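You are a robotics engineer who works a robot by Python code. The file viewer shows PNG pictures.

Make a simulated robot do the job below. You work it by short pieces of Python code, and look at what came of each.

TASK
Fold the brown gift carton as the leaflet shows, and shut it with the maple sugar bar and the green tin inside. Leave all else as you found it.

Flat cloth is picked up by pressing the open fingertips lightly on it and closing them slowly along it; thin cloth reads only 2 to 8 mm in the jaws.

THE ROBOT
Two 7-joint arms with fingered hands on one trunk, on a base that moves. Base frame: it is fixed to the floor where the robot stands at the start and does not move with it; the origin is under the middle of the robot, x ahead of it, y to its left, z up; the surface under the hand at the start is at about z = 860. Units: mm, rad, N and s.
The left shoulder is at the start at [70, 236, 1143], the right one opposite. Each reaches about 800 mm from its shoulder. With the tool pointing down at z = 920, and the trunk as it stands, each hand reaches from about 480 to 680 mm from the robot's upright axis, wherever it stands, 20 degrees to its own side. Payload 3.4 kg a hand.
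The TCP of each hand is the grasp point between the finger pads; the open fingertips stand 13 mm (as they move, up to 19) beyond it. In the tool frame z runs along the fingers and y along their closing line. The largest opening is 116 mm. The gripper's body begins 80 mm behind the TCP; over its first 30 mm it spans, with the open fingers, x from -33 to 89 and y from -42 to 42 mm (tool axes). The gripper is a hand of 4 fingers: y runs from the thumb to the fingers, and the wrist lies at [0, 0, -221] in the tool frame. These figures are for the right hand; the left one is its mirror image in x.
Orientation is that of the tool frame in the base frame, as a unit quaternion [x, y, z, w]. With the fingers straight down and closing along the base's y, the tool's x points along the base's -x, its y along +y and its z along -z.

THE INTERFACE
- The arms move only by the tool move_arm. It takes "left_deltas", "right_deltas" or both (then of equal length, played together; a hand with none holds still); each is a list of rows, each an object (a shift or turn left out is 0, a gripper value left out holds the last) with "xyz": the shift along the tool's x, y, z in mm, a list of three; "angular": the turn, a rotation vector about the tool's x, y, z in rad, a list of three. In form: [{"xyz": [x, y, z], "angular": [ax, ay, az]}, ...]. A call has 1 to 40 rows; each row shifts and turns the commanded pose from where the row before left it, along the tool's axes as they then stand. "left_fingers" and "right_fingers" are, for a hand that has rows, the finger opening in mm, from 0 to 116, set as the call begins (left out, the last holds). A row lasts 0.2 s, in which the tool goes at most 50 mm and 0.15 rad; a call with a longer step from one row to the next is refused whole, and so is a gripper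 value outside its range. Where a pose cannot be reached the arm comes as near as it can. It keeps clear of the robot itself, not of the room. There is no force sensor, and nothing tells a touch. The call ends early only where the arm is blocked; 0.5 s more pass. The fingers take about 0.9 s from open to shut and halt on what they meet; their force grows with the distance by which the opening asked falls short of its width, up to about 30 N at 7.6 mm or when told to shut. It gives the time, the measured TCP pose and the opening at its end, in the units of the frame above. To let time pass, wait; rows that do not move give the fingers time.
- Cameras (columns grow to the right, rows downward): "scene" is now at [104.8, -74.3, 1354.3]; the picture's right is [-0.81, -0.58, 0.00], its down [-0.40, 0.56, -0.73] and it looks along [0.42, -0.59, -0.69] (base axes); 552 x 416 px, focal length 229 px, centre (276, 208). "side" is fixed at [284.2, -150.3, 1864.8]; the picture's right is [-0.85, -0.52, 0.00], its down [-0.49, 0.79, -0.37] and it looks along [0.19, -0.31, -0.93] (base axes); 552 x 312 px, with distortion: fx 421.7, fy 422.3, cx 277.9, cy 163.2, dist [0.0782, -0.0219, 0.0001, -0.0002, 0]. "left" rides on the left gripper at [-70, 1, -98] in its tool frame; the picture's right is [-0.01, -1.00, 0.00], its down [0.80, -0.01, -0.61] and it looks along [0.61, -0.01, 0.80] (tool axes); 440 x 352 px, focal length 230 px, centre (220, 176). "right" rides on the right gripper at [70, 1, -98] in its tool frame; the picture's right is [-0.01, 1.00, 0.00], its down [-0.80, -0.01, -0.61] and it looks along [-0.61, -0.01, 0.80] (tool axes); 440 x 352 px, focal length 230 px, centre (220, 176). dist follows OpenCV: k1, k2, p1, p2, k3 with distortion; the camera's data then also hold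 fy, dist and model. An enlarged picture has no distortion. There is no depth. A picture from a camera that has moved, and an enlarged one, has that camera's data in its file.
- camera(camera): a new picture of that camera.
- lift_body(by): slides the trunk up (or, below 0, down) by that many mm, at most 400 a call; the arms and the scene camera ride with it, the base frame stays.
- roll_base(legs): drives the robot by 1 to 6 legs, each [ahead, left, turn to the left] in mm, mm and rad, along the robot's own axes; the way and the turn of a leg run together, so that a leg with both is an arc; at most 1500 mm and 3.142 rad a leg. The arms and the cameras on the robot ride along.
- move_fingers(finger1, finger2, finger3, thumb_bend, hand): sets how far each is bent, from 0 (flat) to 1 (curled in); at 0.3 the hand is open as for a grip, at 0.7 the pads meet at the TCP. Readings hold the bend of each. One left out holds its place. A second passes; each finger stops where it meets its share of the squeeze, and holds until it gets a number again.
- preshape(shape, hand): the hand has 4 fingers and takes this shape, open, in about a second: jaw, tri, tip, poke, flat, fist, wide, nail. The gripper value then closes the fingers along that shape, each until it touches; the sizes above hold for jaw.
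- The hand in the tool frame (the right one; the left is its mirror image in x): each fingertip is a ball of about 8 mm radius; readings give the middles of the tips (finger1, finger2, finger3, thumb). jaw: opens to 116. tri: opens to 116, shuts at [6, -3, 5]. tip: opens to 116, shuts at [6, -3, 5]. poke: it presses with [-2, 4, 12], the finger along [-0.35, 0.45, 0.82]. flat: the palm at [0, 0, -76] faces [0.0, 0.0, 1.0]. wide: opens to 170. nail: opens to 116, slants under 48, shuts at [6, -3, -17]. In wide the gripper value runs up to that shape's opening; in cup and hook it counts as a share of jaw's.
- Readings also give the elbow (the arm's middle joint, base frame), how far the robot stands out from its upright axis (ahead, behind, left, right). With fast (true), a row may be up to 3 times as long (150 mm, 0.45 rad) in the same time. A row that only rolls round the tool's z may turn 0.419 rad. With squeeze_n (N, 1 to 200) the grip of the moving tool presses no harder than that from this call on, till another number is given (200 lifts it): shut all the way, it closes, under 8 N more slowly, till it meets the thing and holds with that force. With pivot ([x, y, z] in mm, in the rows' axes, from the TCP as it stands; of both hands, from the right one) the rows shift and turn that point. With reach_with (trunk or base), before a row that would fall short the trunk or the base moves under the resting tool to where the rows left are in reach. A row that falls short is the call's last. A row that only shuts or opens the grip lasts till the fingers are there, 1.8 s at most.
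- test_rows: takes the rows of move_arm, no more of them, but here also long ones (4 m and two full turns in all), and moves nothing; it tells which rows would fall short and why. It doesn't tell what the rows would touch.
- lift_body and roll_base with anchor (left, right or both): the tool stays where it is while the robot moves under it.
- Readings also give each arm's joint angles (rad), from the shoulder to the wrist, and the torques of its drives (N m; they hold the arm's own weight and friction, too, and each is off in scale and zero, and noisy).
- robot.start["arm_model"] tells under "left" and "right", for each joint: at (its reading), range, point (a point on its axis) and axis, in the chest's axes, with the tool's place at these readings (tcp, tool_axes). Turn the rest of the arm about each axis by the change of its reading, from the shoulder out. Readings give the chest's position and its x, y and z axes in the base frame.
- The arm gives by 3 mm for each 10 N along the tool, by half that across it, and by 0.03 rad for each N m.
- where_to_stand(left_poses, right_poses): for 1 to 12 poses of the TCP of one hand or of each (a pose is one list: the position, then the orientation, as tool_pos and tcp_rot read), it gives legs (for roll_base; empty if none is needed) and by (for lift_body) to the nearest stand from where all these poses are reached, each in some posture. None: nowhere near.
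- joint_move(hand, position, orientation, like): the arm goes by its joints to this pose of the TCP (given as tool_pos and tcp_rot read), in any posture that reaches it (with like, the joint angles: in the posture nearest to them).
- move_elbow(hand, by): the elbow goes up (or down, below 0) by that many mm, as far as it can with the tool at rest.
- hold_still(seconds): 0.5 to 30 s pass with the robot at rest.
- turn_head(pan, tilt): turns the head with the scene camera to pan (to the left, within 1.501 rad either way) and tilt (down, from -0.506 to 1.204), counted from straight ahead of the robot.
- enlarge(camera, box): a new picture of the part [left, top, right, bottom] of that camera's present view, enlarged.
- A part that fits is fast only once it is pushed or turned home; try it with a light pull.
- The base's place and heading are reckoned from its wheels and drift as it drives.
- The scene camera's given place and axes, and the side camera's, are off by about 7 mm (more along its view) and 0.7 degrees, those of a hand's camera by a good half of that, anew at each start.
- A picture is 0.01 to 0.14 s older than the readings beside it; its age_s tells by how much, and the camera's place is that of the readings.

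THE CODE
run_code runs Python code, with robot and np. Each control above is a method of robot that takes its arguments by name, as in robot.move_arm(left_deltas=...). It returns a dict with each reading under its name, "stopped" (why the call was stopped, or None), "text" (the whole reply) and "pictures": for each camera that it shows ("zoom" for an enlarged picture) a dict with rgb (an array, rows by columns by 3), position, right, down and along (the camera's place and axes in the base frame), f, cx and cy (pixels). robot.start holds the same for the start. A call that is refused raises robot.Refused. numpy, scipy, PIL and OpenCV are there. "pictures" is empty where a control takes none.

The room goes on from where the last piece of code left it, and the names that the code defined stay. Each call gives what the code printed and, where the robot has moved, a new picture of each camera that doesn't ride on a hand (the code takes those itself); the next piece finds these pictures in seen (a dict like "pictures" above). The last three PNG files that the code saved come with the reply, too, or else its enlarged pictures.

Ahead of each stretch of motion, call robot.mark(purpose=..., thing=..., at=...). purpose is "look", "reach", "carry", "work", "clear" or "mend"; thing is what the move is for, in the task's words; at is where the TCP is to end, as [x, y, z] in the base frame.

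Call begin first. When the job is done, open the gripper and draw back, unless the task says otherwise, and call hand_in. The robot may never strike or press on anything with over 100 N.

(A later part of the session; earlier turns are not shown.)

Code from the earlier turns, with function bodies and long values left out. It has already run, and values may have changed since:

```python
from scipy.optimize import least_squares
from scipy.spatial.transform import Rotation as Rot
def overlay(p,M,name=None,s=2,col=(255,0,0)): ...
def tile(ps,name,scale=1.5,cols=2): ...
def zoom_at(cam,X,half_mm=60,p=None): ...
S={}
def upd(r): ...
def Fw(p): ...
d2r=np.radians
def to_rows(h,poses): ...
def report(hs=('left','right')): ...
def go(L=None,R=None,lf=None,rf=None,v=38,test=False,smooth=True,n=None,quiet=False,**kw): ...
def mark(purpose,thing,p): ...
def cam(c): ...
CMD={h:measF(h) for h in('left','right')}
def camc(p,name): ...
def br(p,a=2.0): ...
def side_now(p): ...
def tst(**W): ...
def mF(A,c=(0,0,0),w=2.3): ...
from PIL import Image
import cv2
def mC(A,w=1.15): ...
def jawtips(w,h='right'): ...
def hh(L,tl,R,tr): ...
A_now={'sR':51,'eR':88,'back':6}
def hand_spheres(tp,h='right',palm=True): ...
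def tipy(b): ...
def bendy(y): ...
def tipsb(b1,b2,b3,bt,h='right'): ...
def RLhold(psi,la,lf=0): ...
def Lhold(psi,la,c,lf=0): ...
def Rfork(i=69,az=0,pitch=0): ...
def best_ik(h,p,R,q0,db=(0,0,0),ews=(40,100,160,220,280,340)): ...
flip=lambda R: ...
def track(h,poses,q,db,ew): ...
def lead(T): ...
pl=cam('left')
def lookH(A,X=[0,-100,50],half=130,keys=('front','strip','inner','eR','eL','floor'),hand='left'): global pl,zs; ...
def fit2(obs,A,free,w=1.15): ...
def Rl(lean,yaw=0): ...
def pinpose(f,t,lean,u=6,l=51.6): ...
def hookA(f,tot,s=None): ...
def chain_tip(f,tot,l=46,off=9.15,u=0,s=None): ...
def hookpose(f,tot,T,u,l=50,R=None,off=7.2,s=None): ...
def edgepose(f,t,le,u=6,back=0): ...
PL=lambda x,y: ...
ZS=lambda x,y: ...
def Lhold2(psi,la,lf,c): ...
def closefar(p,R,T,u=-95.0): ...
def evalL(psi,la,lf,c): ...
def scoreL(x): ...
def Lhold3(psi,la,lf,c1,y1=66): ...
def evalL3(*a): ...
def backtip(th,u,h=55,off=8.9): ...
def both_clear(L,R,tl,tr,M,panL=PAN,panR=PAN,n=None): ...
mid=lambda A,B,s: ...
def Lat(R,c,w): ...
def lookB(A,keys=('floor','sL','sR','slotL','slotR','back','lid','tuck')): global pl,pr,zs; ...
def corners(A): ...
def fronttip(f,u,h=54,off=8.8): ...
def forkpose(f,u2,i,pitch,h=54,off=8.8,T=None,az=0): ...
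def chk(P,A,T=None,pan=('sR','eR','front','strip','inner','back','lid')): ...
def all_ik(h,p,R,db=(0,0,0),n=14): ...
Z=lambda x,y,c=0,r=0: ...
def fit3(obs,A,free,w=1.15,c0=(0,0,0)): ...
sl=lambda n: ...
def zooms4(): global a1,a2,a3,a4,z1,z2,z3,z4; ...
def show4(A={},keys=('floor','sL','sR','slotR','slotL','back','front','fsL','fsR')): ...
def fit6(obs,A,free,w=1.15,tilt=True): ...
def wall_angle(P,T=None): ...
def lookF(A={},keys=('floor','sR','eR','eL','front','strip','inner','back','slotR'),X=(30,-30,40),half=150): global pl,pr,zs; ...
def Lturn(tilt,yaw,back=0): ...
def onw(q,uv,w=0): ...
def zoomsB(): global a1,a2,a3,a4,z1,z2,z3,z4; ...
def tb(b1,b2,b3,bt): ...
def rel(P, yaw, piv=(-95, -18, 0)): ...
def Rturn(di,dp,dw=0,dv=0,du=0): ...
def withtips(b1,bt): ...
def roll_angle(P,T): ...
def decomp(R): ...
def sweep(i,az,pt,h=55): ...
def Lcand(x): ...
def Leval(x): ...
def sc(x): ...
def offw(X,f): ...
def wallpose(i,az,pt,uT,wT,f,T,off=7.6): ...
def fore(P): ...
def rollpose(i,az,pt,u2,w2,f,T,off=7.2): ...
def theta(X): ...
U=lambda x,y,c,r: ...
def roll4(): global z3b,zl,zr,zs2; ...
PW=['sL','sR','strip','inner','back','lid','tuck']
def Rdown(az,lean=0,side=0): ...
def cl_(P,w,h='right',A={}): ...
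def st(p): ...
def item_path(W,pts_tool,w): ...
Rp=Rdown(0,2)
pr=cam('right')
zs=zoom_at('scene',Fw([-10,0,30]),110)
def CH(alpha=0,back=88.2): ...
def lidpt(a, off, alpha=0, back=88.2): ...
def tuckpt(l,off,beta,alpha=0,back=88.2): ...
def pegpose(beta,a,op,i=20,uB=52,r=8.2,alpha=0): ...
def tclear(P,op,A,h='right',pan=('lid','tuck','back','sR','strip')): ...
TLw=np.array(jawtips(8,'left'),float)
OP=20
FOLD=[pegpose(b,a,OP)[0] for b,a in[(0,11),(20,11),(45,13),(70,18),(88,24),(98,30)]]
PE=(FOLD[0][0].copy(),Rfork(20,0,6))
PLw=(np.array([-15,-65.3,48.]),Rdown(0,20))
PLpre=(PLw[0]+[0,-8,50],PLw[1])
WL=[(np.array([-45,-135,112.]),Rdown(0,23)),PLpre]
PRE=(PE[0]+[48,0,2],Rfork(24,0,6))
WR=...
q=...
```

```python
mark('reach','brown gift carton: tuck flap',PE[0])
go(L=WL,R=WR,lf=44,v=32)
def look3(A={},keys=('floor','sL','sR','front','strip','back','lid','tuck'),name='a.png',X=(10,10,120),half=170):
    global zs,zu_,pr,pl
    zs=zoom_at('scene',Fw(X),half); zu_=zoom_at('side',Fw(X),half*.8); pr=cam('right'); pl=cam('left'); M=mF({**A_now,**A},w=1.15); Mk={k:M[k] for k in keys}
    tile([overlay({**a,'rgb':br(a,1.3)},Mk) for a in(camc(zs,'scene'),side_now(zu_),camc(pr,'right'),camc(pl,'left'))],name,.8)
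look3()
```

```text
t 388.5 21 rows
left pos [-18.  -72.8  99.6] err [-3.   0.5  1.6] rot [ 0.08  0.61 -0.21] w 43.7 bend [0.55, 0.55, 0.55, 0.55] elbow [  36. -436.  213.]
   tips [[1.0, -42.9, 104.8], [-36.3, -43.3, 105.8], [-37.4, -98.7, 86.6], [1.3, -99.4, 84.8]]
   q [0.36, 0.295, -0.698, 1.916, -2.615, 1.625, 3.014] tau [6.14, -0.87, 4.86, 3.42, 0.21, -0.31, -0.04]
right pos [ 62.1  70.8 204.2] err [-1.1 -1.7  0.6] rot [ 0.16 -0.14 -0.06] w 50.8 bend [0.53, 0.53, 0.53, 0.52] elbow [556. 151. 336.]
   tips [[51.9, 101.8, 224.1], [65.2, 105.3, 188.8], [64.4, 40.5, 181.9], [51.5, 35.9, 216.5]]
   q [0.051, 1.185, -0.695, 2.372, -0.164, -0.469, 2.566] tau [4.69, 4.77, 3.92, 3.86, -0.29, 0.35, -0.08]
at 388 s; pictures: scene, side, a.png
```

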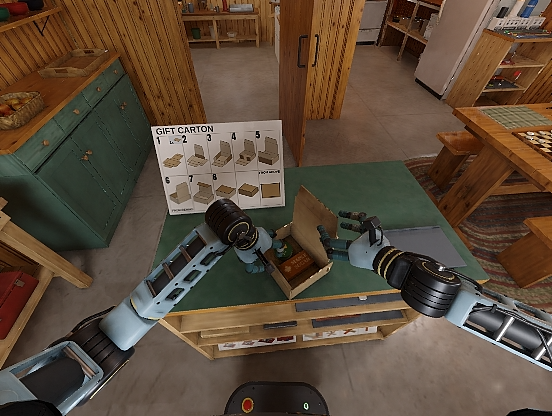

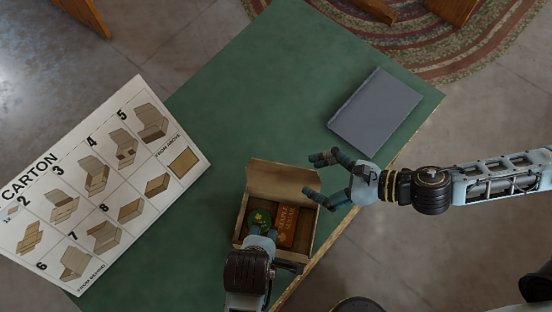

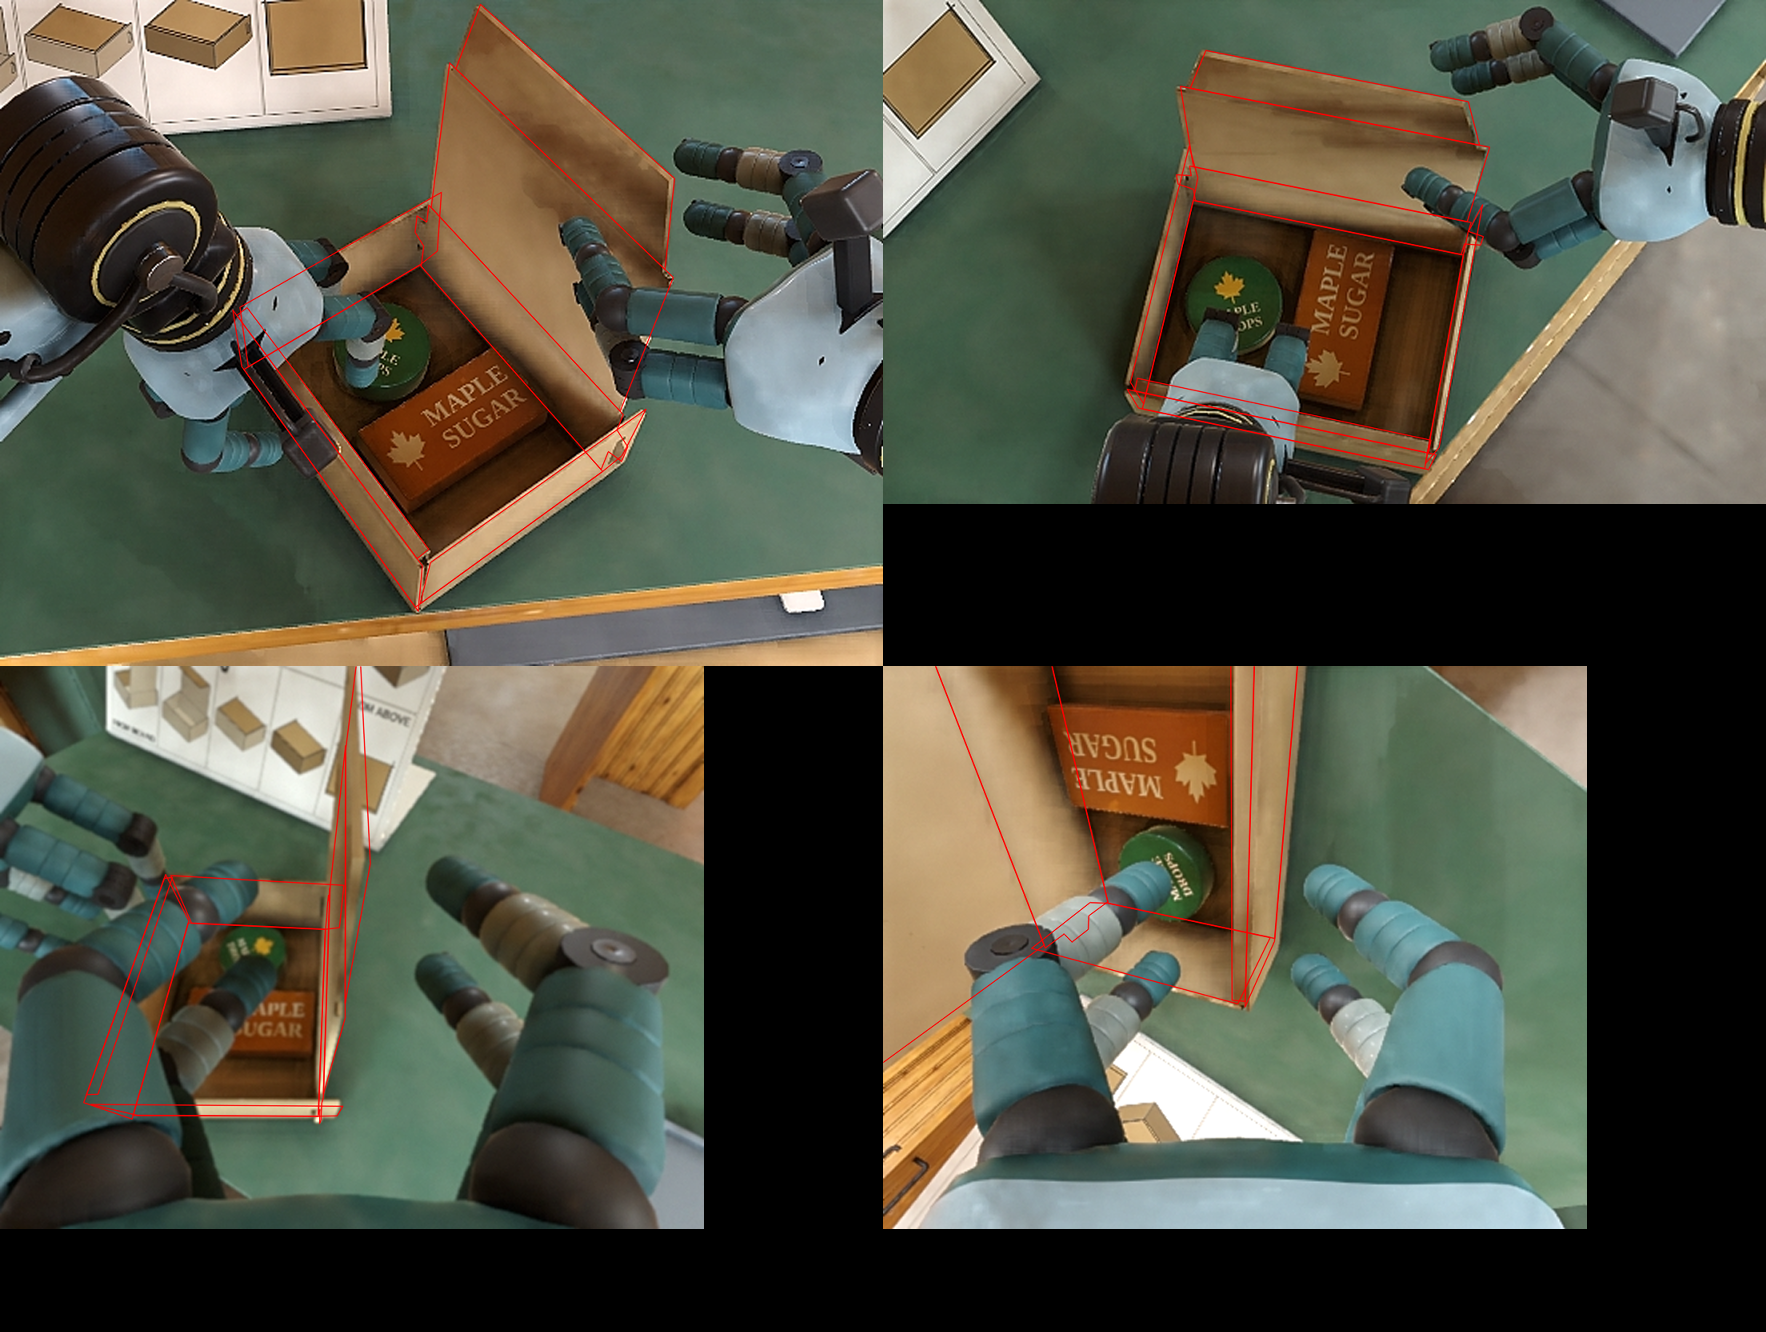

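```python
PLw=(np.array([-13,-66,48.]),Rdown(0,20))
print(tst(L=[PLw]))
mark('reach','brown gift carton: front wall',PLw[0])
go(L=[PLw],n=5)
upd(robot.move_arm(left_deltas=[{}],left_fingers=0,squeeze_n=24)); report(['left'])
def Rroll(phi,i=20): return Rfork(i,0,0)@Rot.from_rotvec([0,0,-d2r(phi)]).as_matrix()
def pegpose(beta,a,op,i=20,uB=53,r=8.2,alpha=0):
    T=np.array(jawtips(op),float); A=lidpt(a,-r,alpha)
    s=least_squares(lambda x:(Rroll(x[1],i)@(T[0]-T[2]))[1:]-(tuckpt(x[0],r,beta,alpha)-A),[42,25+.75*beta]); l,ph=s.x; R=Rroll(ph,i)
    return (np.array([uB,*tuckpt(l,r,beta,alpha)])-R@T[0],R),round(l,1),round(ph,1)
SCH=[(0,11),(20,11),(45,12.5),(70,17),(88,23),(98,29)]
FOLD=[]
for b,a in SCH:
    P,l,ph=pegpose(b,a,OP); FOLD.append(P); print(b,l,ph,P[0].round(0),tclear(P,OP,{'tuck':b}),(P[0]+np.array(jawtips(OP))@P[1].T)[:,0].round(0),hh(PLw,TLw,P,np.array(jawtips(OP)))[0])
print(tst(R=FOLD))
look3()
```

```text
every row is in reach
t 389.9 5 rows
left pos [-14.8 -65.9  48.8] err [-1.8  0.1  0.8] rot [ 0.08  0.61 -0.21] w 43.8 bend [0.55, 0.55, 0.55, 0.55] elbow [  47. -438.  205.]
   tips [[4.1, -36.0, 54.0], [-33.2, -36.4, 55.0], [-34.3, -91.9, 35.8], [4.4, -92.5, 34.0]]
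   q [0.319, 0.279, -0.738, 1.789, -2.663, 1.477, 2.978] tau [5.85, -0.88, 4.38, 3.85, 0.19, -0.39, -0.01]
left pos [-14.9 -66.2  48.6] err [-1.9 -0.2  0.6] rot [-0.29  0.56 -0.24] w 7.7 bend [0.68, 0.69, 0.7, 0.68] elbow [  47. -437.  208.]
   tips [[4.5, -54.8, 48.5], [-34.3, -55.9, 48.8], [-33.4, -73.8, 42.6], [4.4, -74.0, 41.0]]
   q [0.321, 0.278, -0.74, 1.787, -2.665, 1.484, 2.979] tau [7.63, -1.61, 5.99, 4.71, 0.3, -0.65, 0.07]
0 35.8 23.5 [ 66.  73. 203.] {'1': ('tuck', -1.0, '1d0.0'), '2': ('tuck', 15.2, '2d0.0'), '3': ('lid', -0.9, '3d0.0'), 'T': ('tuck', 15.2, 'Td0.0'), 'rest': ('tuck', 63.3, 'palm')} [53. 65. 70. 58.] 121.9
20 37.6 38.4 [ 67.  66. 205.] {'1': ('tuck', -1.0, '1d0.0'), '2': ('tuck', 12.7, '2d0.0'), '3': ('lid', -0.9, '3d0.0'), 'T': ('tuck', 16.0, 'Td0.0'), 'rest': ('tuck', 64.9, 'palm')} [53. 63. 71. 61.] 114.6
45 40.8 58.2 [ 66.  57. 202.] {'1': ('tuck', -0.9, '1d0.0'), '2': ('tuck', 9.7, '2d0.0'), '3': ('lid', -0.9, '3d0.0'), 'T': ('tuck', 16.2, 'Td0.0'), 'rest': ('lid', 64.5, 'palm')} [53. 60. 70. 63.] 106.7
70 44.2 77.5 [ 65.  49. 194.] {'1': ('tuck', -0.9, '1d0.0'), '2': ('tuck', 5.7, '2d0.0'), '3': ('lid', -0.9, '3d0.0'), 'T': ('tuck', 16.2, 'Td0.0'), 'rest': ('lid', 60.7, 'palm')} [53. 56. 68. 65.] 97.9
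88 47.3 89.6 [ 64.  45. 185.] {'1': ('tuck', -0.9, '1d0.0'), '2': ('tuck', 1.4, '2d0.0'), '3': ('lid', -1.3, '3d0.3'), 'T': ('tuck', 16.4, 'Td0.0'), 'rest': ('lid', 56.5, 'palm')} [53. 53. 65. 65.] 93.6
98 48.6 93.4 [ 63.  44. 178.] {'1': ('tuck', -0.9, '1d0.0'), '2': ('tuck', -2.9, '2d0.0'), '3': ('lid', -2.1, '3d0.4'), 'T': ('tuck', 16.4, 'Td0.0'), 'rest': ('lid', 53.8, 'palm')} [53. 52. 65. 65.] 91.5
every row is in reach
at 393 s; pictures: scene, side, a.png
```

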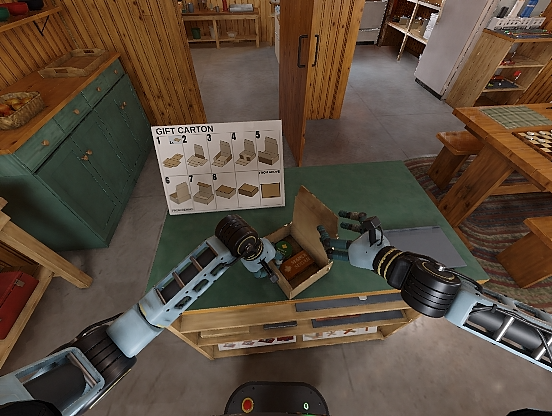

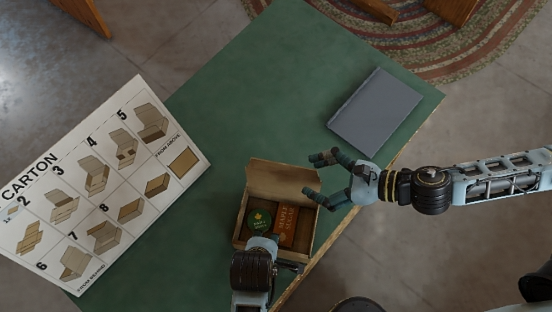

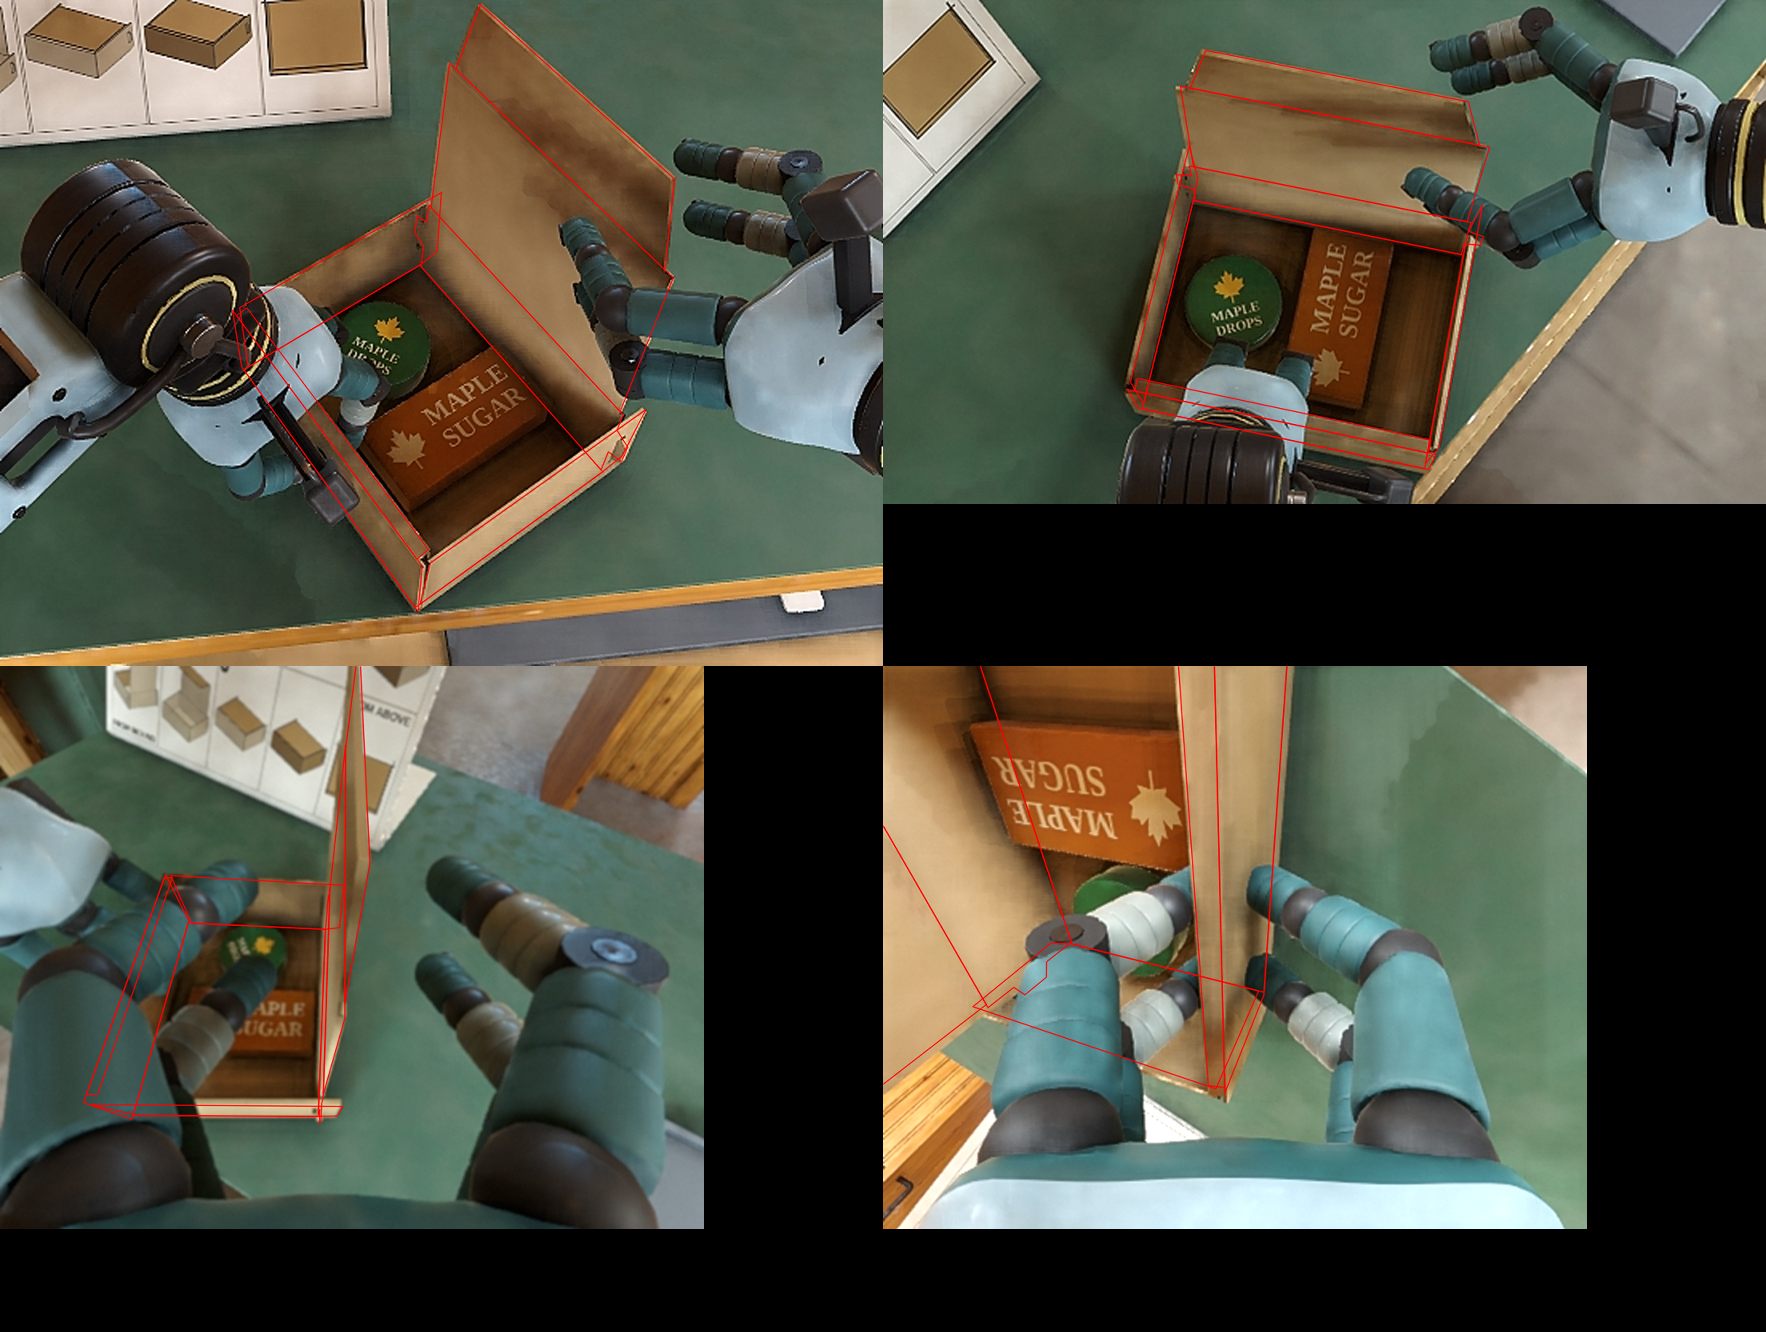

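```python
eR=np.array([-1,-1.2,.4])
mark('work','brown gift carton: tuck flap',FOLD[2][0])
pl_,Rl_=CMD['left']
go(L=[(pl_+[0,0,-3],Rl_)],R=[(FOLD[0][0]-eR,Rroll(17))],rf=OP,n=3,squeeze_n=200)
go(R=[(P[0]-eR,P[1]) for P in FOLD[:3]],n=10); report(['left'])
look3({'tuck':45})
```

```text
t 393.8 3 rows
left pos [-15.2 -65.5  46.5] err [-2.2  0.5  1.5] rot [-0.18  0.56 -0.36] w 7.6 bend [0.68, 0.69, 0.7, 0.68] elbow [  47. -437.  208.]
   tips [[4.3, -54.2, 46.4], [-34.6, -55.1, 46.7], [-34.5, -73.0, 40.2], [4.1, -72.2, 40.9]]
   q [0.321, 0.278, -0.74, 1.782, -2.663, 1.477, 2.976] tau [4.98, -0.58, 3.91, 2.37, 0.25, 0.0, 0.03]
right pos [ 66.5  72.6 203.4] err [-0.6 -1.7  0.7] rot [-0.1  -0.19  0.19] w 18.0 bend [0.66, 0.68, 0.65, 0.64] elbow [557. 158. 350.]
   tips [[54.8, 80.2, 222.9], [68.4, 89.0, 188.4], [70.9, 62.2, 181.4], [58.3, 53.1, 214.4]]
   q [0.094, 1.246, -0.735, 2.36, -0.182, -0.401, 2.442] tau [4.43, 5.53, 4.74, 3.65, -0.28, 0.24, -0.13]
t 396.6 10 rows
right pos [ 65.7  57.3 202.5] err [-1.6 -1.4  0.6] rot [-0.25  0.02 -0.29] w 20.9 bend [0.62, 0.63, 0.62, 0.63] elbow [550. 166. 352.]
   tips [[52.0, 51.4, 226.0], [58.6, 83.1, 206.2], [69.9, 64.1, 176.7], [62.4, 32.1, 194.8]]
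   q [0.248, 1.26, -0.932, 2.388, -0.309, -0.471, 1.857] tau [4.77, 5.4, 4.7, 2.66, -0.65, -0.13, -0.31]
left pos [-14.8 -65.8  46.5] err [-1.8  0.2  1.5] rot [-0.04  0.59  0.01] w 7.6 bend [0.68, 0.69, 0.7, 0.68] elbow [  48. -439.  206.]
   tips [[4.6, -54.4, 46.4], [-34.2, -55.6, 46.7], [-34.1, -73.5, 40.2], [4.5, -72.5, 40.8]]
   q [0.318, 0.278, -0.738, 1.785, -2.665, 1.477, 2.983] tau [4.84, -0.22, 4.09, 2.76, 0.3, 0.3, -0.1]
at 397 s; pictures: scene, side, a.png
```

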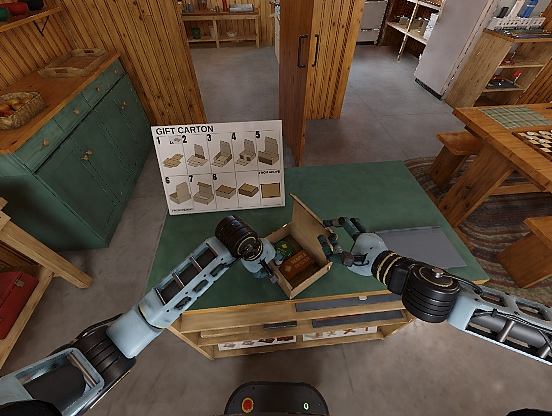

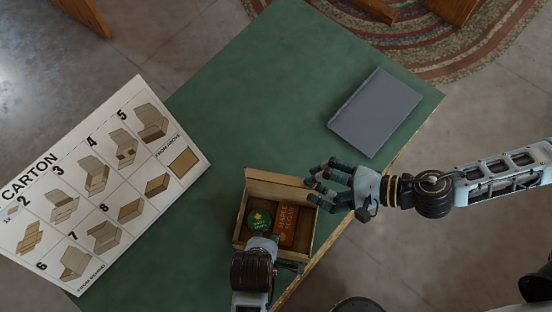

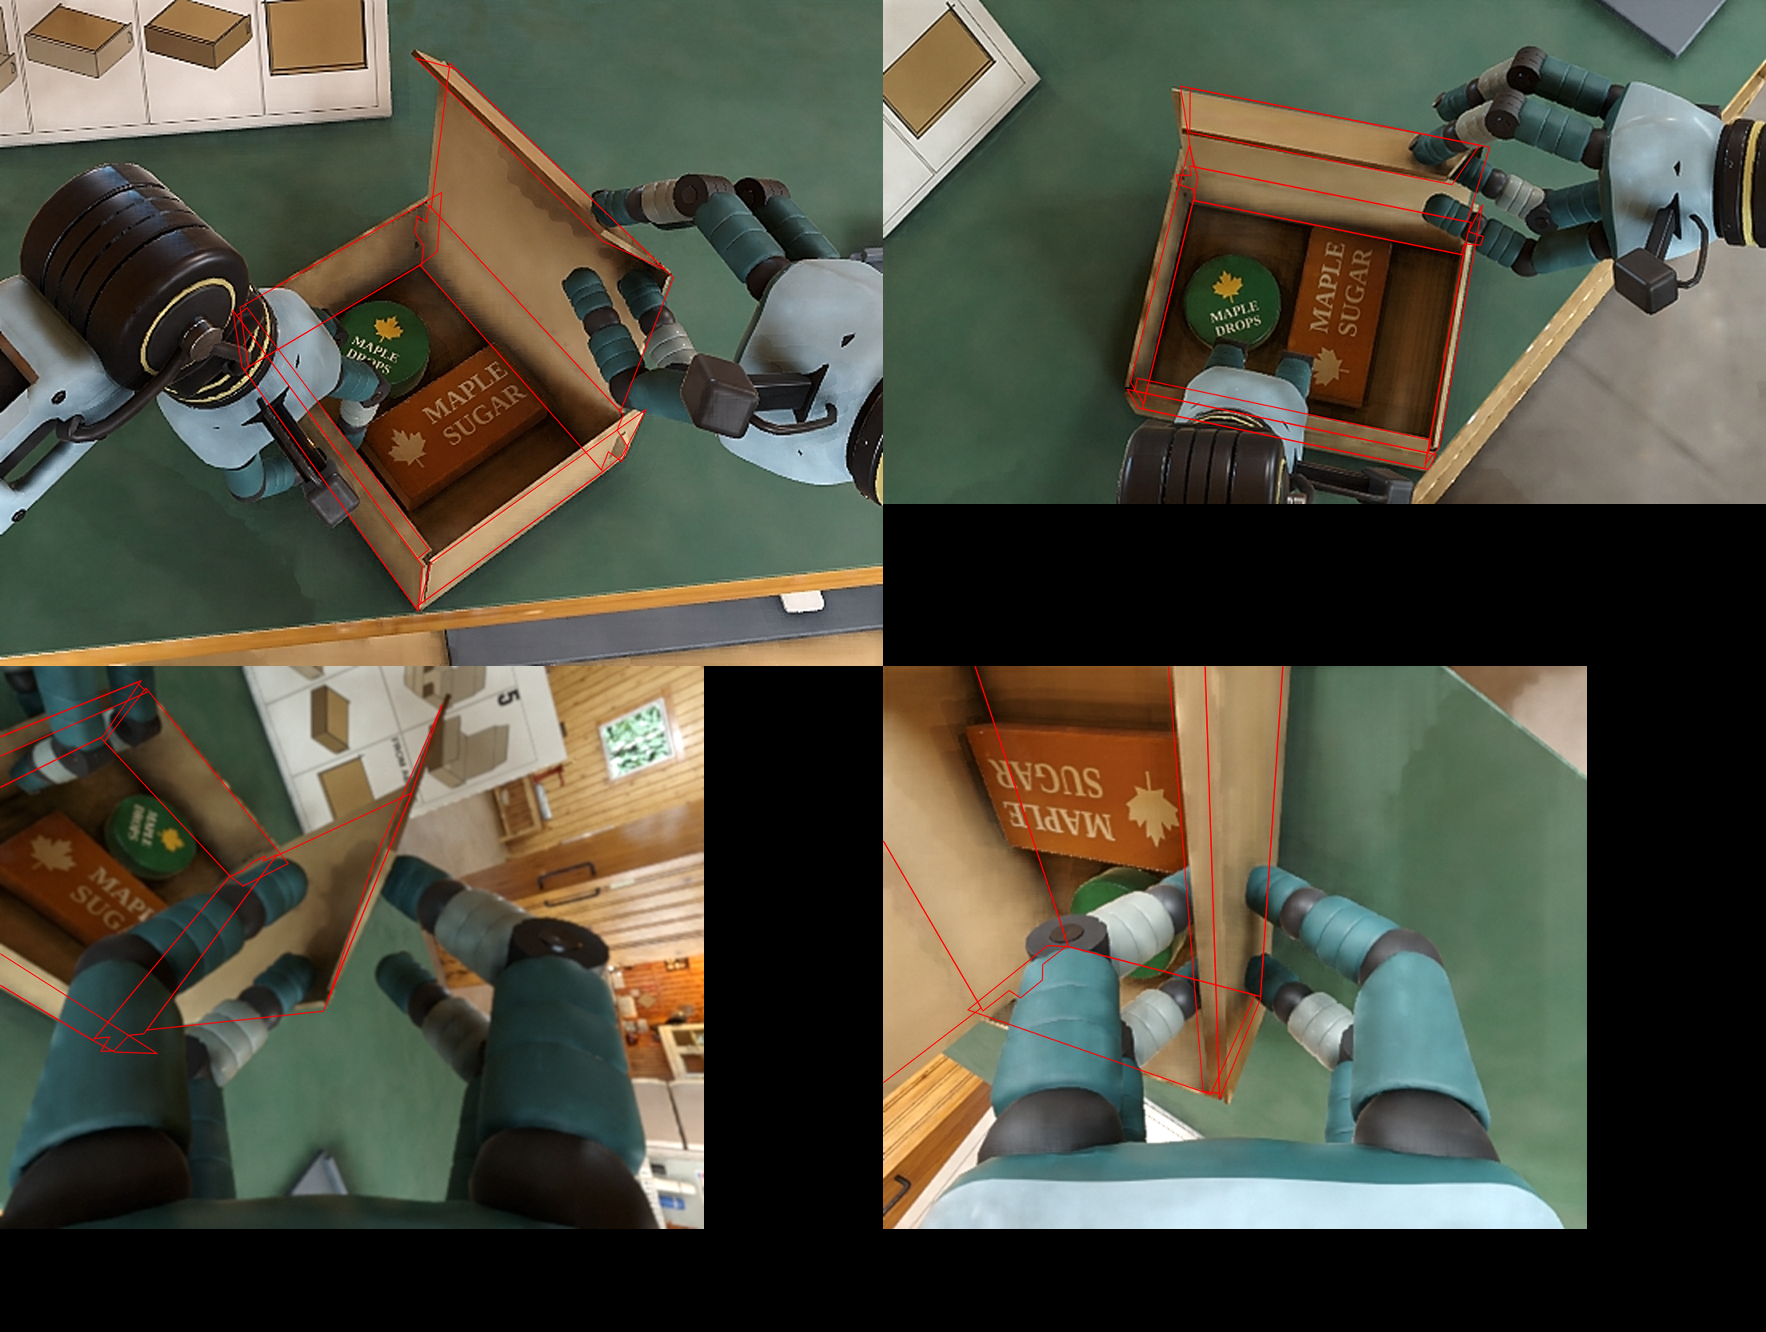

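```python
W=[]
for b,a in[(70,16),(88,21),(101,27)]:
    P,l,ph=pegpose(b,a,OP,r=7.8); print(b,l,ph,tclear(P,OP,{'tuck':b})); W.append((P[0]-eR,P[1]))
print(tst(R=W))
mark('work','brown gift carton: tuck flap',W[-1][0])
go(R=W,n=8); report(['left'])
look3({'tuck':98})
```

```text
70 45.2 79.5 {'1': ('tuck', -1.3, '1d0.0'), '2': ('tuck', 6.5, '2d0.0'), '3': ('lid', -1.3, '3d0.0'), 'T': ('tuck', 16.4, 'Td0.0'), 'rest': ('lid', 60.8, 'palm')}
88 49.0 93.2 {'1': ('tuck', -1.3, '1d0.0'), '2': ('tuck', 3.2, '2d0.0'), '3': ('lid', -2.5, '3d0.4'), 'T': ('tuck', 16.6, 'Td0.0'), 'rest': ('lid', 56.6, 'palm')}
101 52.5 101.5 {'1': ('tuck', -1.3, '1d0.0'), '2': ('tuck', -0.3, '2d0.0'), '3': ('lid', -4.1, '3d0.4'), 'T': ('tuck', 16.9, 'Td0.0'), 'rest': ('lid', 52.9, 'palm')}
every row is in reach
t 399.2 8 rows
right pos [ 62.8  41.8 179.2] err [-0.6 -1.3  2.6] rot [0.45 0.02 0.19] w 20.2 bend [0.64, 0.63, 0.65, 0.63] elbow [535. 167. 344.]
   tips [[54.8, 19.4, 189.9], [50.1, 56.2, 198.2], [63.4, 63.9, 166.5], [65.0, 27.9, 156.7]]
   q [0.365, 1.203, -1.134, 2.337, -0.473, -0.511, 1.204] tau [4.83, 5.34, 3.35, 1.8, -0.16, -0.06, -0.12]
left pos [-13.3 -64.7  47.1] err [-0.3  1.3  2.1] rot [-0.27  0.59  0.24] w 7.6 bend [0.68, 0.69, 0.7, 0.68] elbow [  48. -435.  205.]
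   tips [[6.0, -53.1, 47.0], [-32.8, -54.5, 47.3], [-32.6, -72.4, 40.9], [6.0, -71.2, 41.5]]
   q [0.319, 0.276, -0.738, 1.784, -2.669, 1.478, 2.986] tau [4.38, -0.46, 3.15, 3.3, 0.52, 0.46, -0.2]
at 399 s; pictures: scene, side, a.png
```

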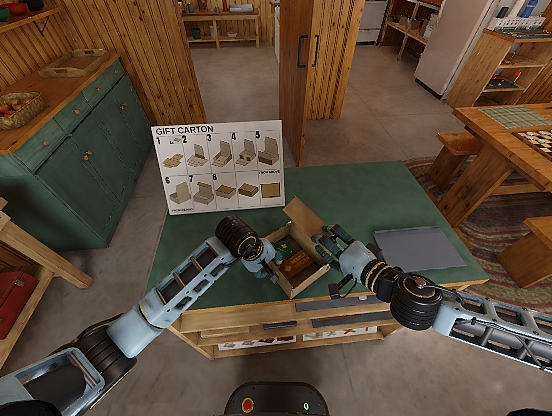

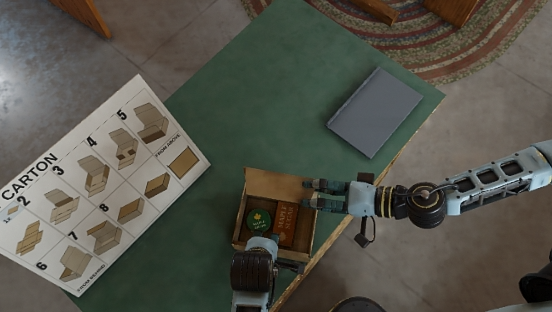

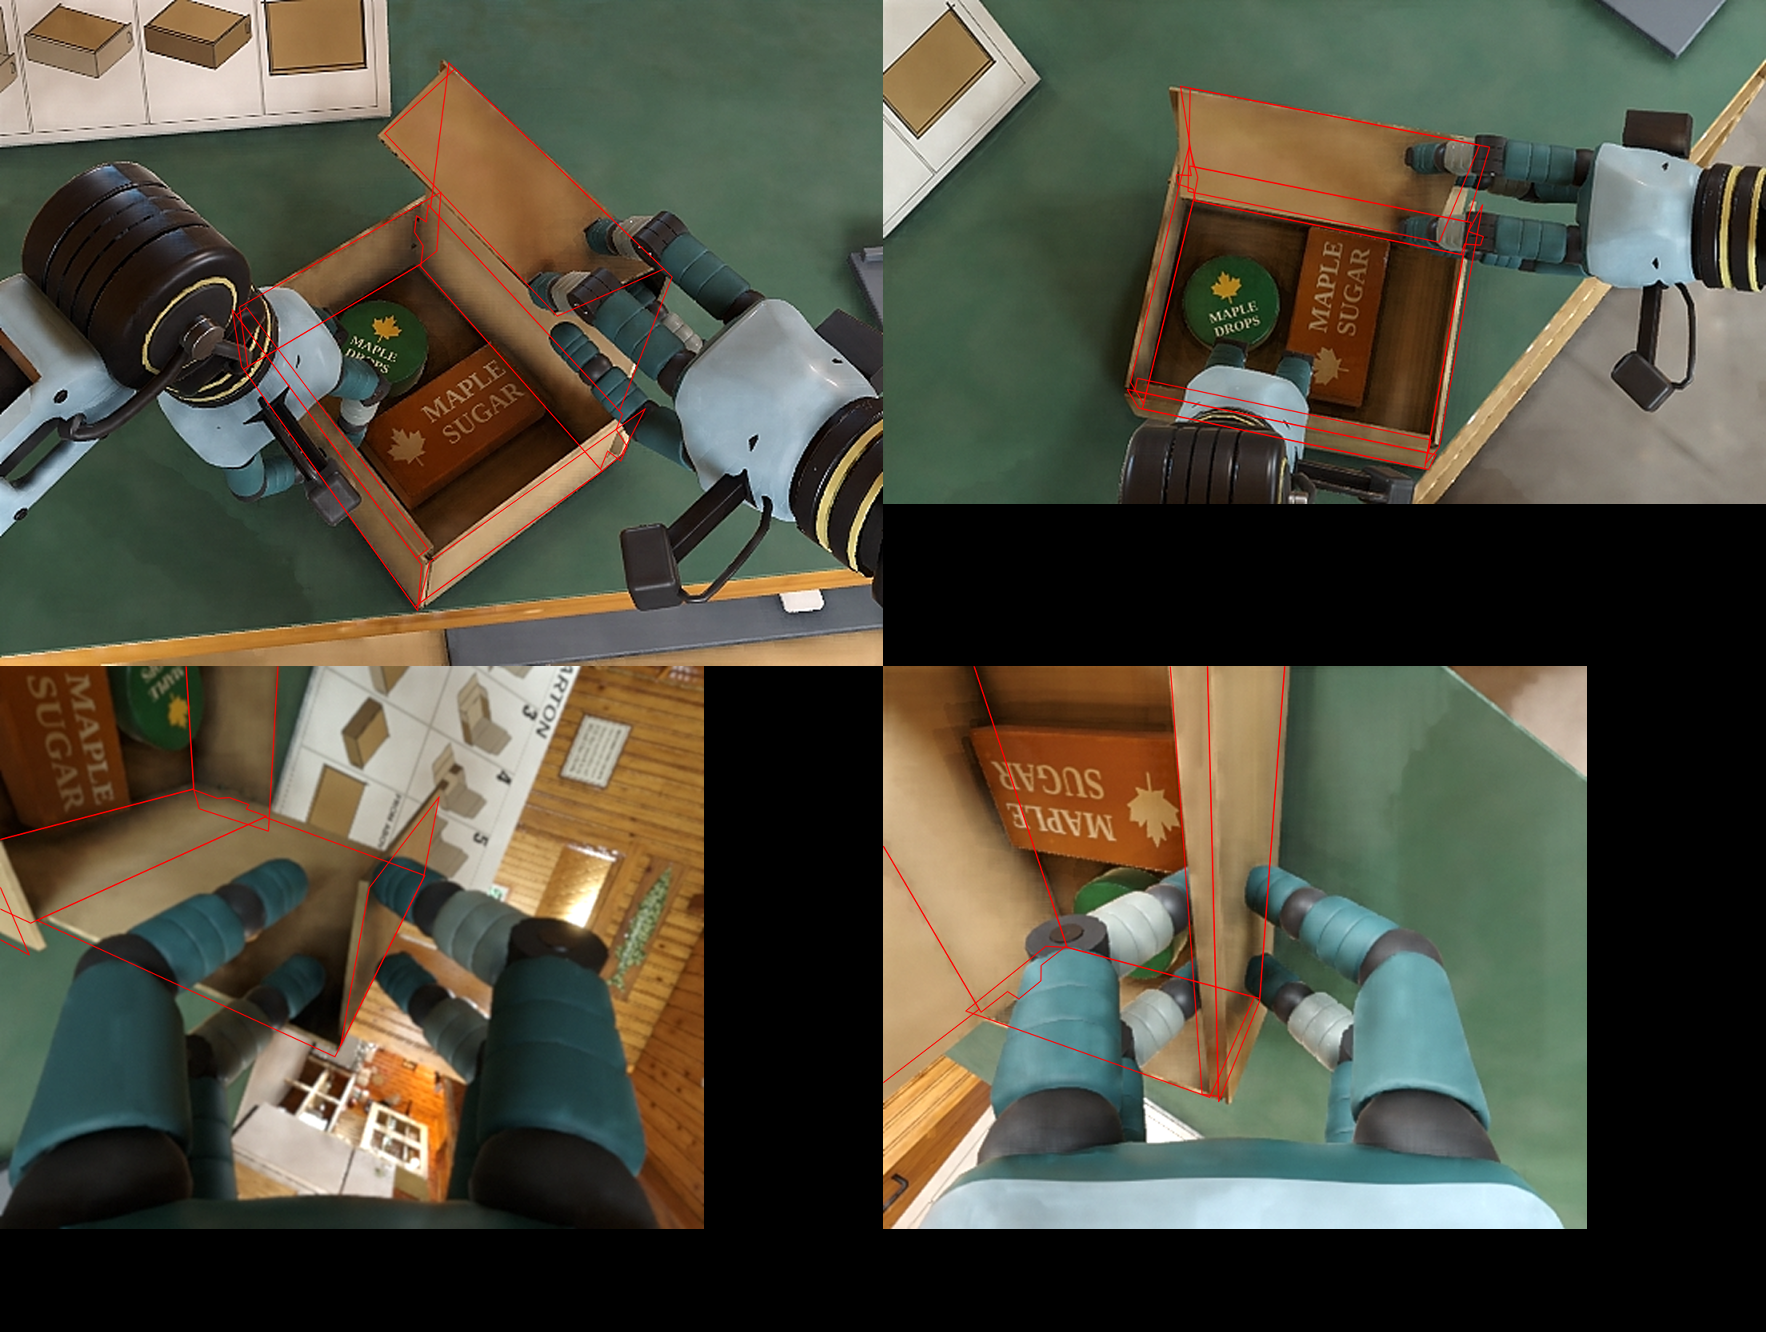

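```python
p,R=CMD['right']; W=[(p+[18,-1.5,8],R),(p+[37,-1,15],R)]
print(tst(R=W))
mark('clear','brown gift carton: tuck flap',W[-1][0])
go(R=W,n=4); report(['left'])
look3({'tuck':52})
```

```text
every row is in reach
t 400.6 4 rows
right pos [100.8  40.7 193.1] err [ 0.4 -1.4  1.5] rot [ 0.19 -0.07  0.25] w 20.6 bend [0.63, 0.63, 0.63, 0.63] elbow [561. 170. 380.]
   tips [[92.1, 18.3, 204.6], [88.0, 55.2, 212.0], [100.7, 63.1, 177.7], [103.0, 26.7, 170.6]]
   q [0.257, 1.363, -1.079, 2.459, -0.613, -0.513, 1.36] tau [3.68, 5.58, 4.08, 3.79, -0.45, 0.09, -0.01]
left pos [-14.2 -67.1  47. ] err [-1.2 -1.1  2. ] rot [-0.17  0.5  -0.  ] w 7.7 bend [0.68, 0.69, 0.7, 0.68] elbow [  50. -439.  206.]
   tips [[5.2, -55.7, 46.9], [-33.6, -56.9, 47.2], [-33.5, -74.8, 40.7], [5.2, -73.7, 41.4]]
   q [0.318, 0.279, -0.738, 1.785, -2.665, 1.477, 2.981] tau [5.44, -0.92, 3.9, 3.25, 0.38, -0.31, -0.09]
at 401 s; pictures: scene, side, a.png
```

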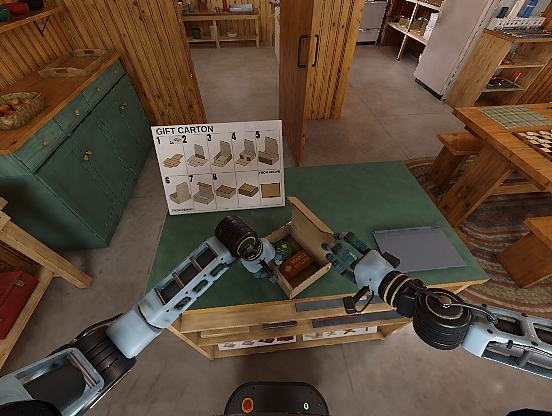

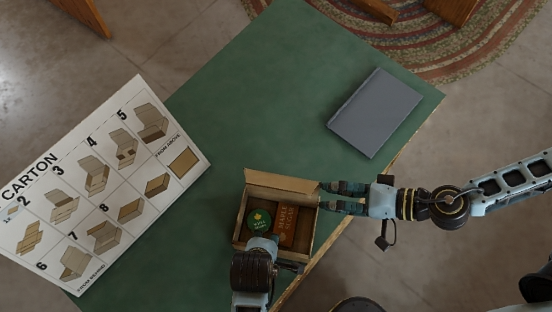

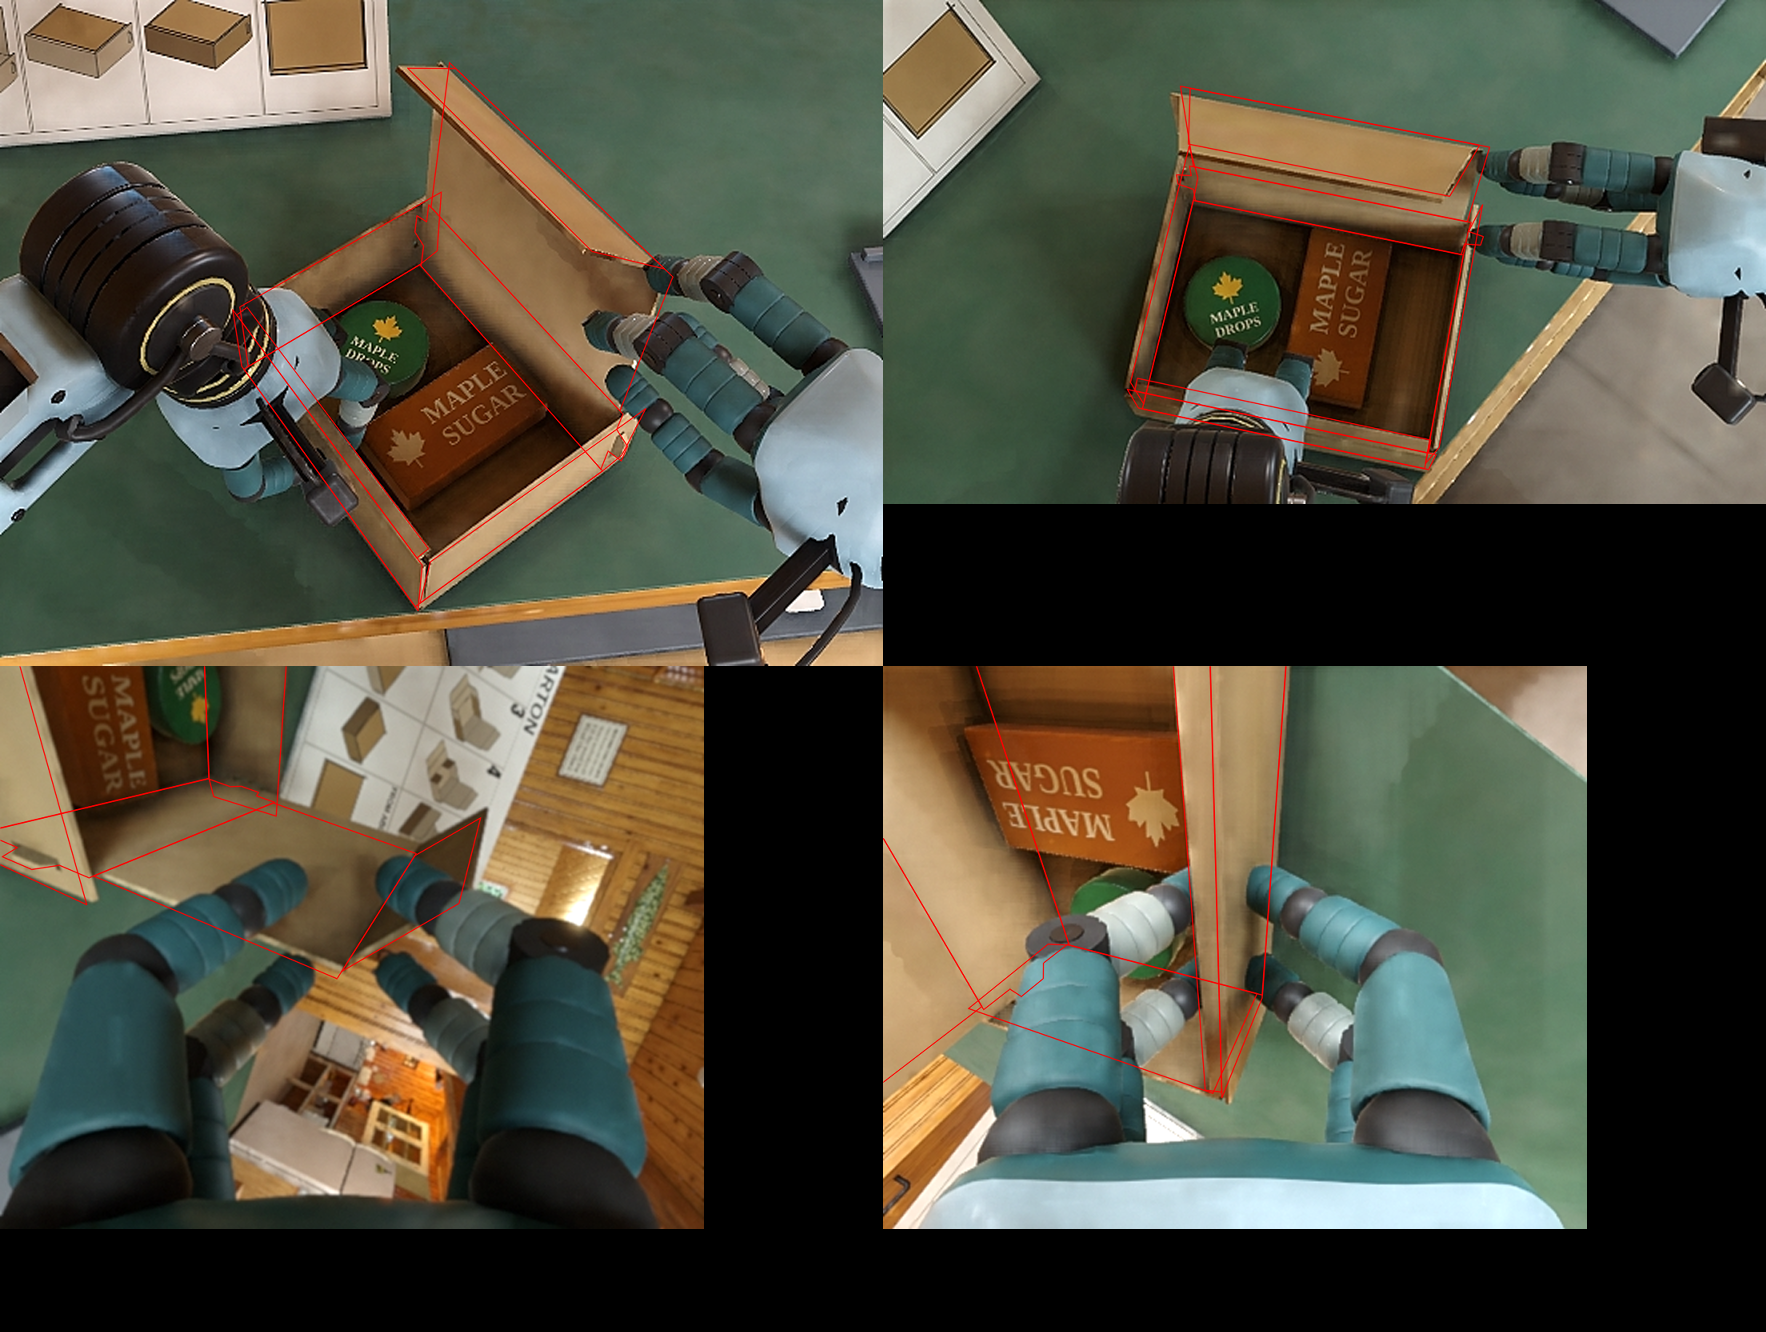

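```python
b1,b2,b3,b4=camc(zs,'scene'),side_now(zu_),camc(pr,'right'),camc(pl,'left')
Image.fromarray(np.hstack([cv2.resize(br(zs,1.3),None,fx=1.8,fy=1.8,interpolation=cv2.INTER_CUBIC),cv2.resize(br(zu_,1.3)[:,130:410],None,fx=749/315,fy=749/315,interpolation=cv2.INTER_CUBIC)[:749]])).save('b.png')
obs=[(b1,('tuck',1),Z(399,69,0,0)),(b1,('tuck',2),Z(583,250,0,0)),(b1,('lid',1),Z(442,64,0,0)),(b1,('front',3),Z(417,609,0,0)),(b1,('front',2),Z(422,561,0,0)),
(b2,('lid',1),Z(1173,95,1,0)),(b2,('tuck',1),Z(1177,153,1,0)),(b2,('tuck',2),Z(1441,200,1,0)),(b2,('front',1),Z(1127,389,1,0)),(b3,('lid',2),Z(336,972,0,1)),(b3,('sR',2),Z(95,901,0,1))]
x,MM=fit6(obs,{**A_now,'tuck':52,'lid':0},['tuck','lid'],tilt=False)
```

```text
{'tuck': 51.2, 'lid': 1.3} [-2.3 -0.3 -0.7  0.   0.   0. ] res [-0.8  0.1  0.1  0.3 -1.2 -0.9  0.3 -1.  -0.1  0.4 -0.1 -1.4  2.1 -0.9  1.2  0.2 -1.6  1.3  2.  -0.6 -0.9  1.3]
at 401 s; pictures: b.png
```

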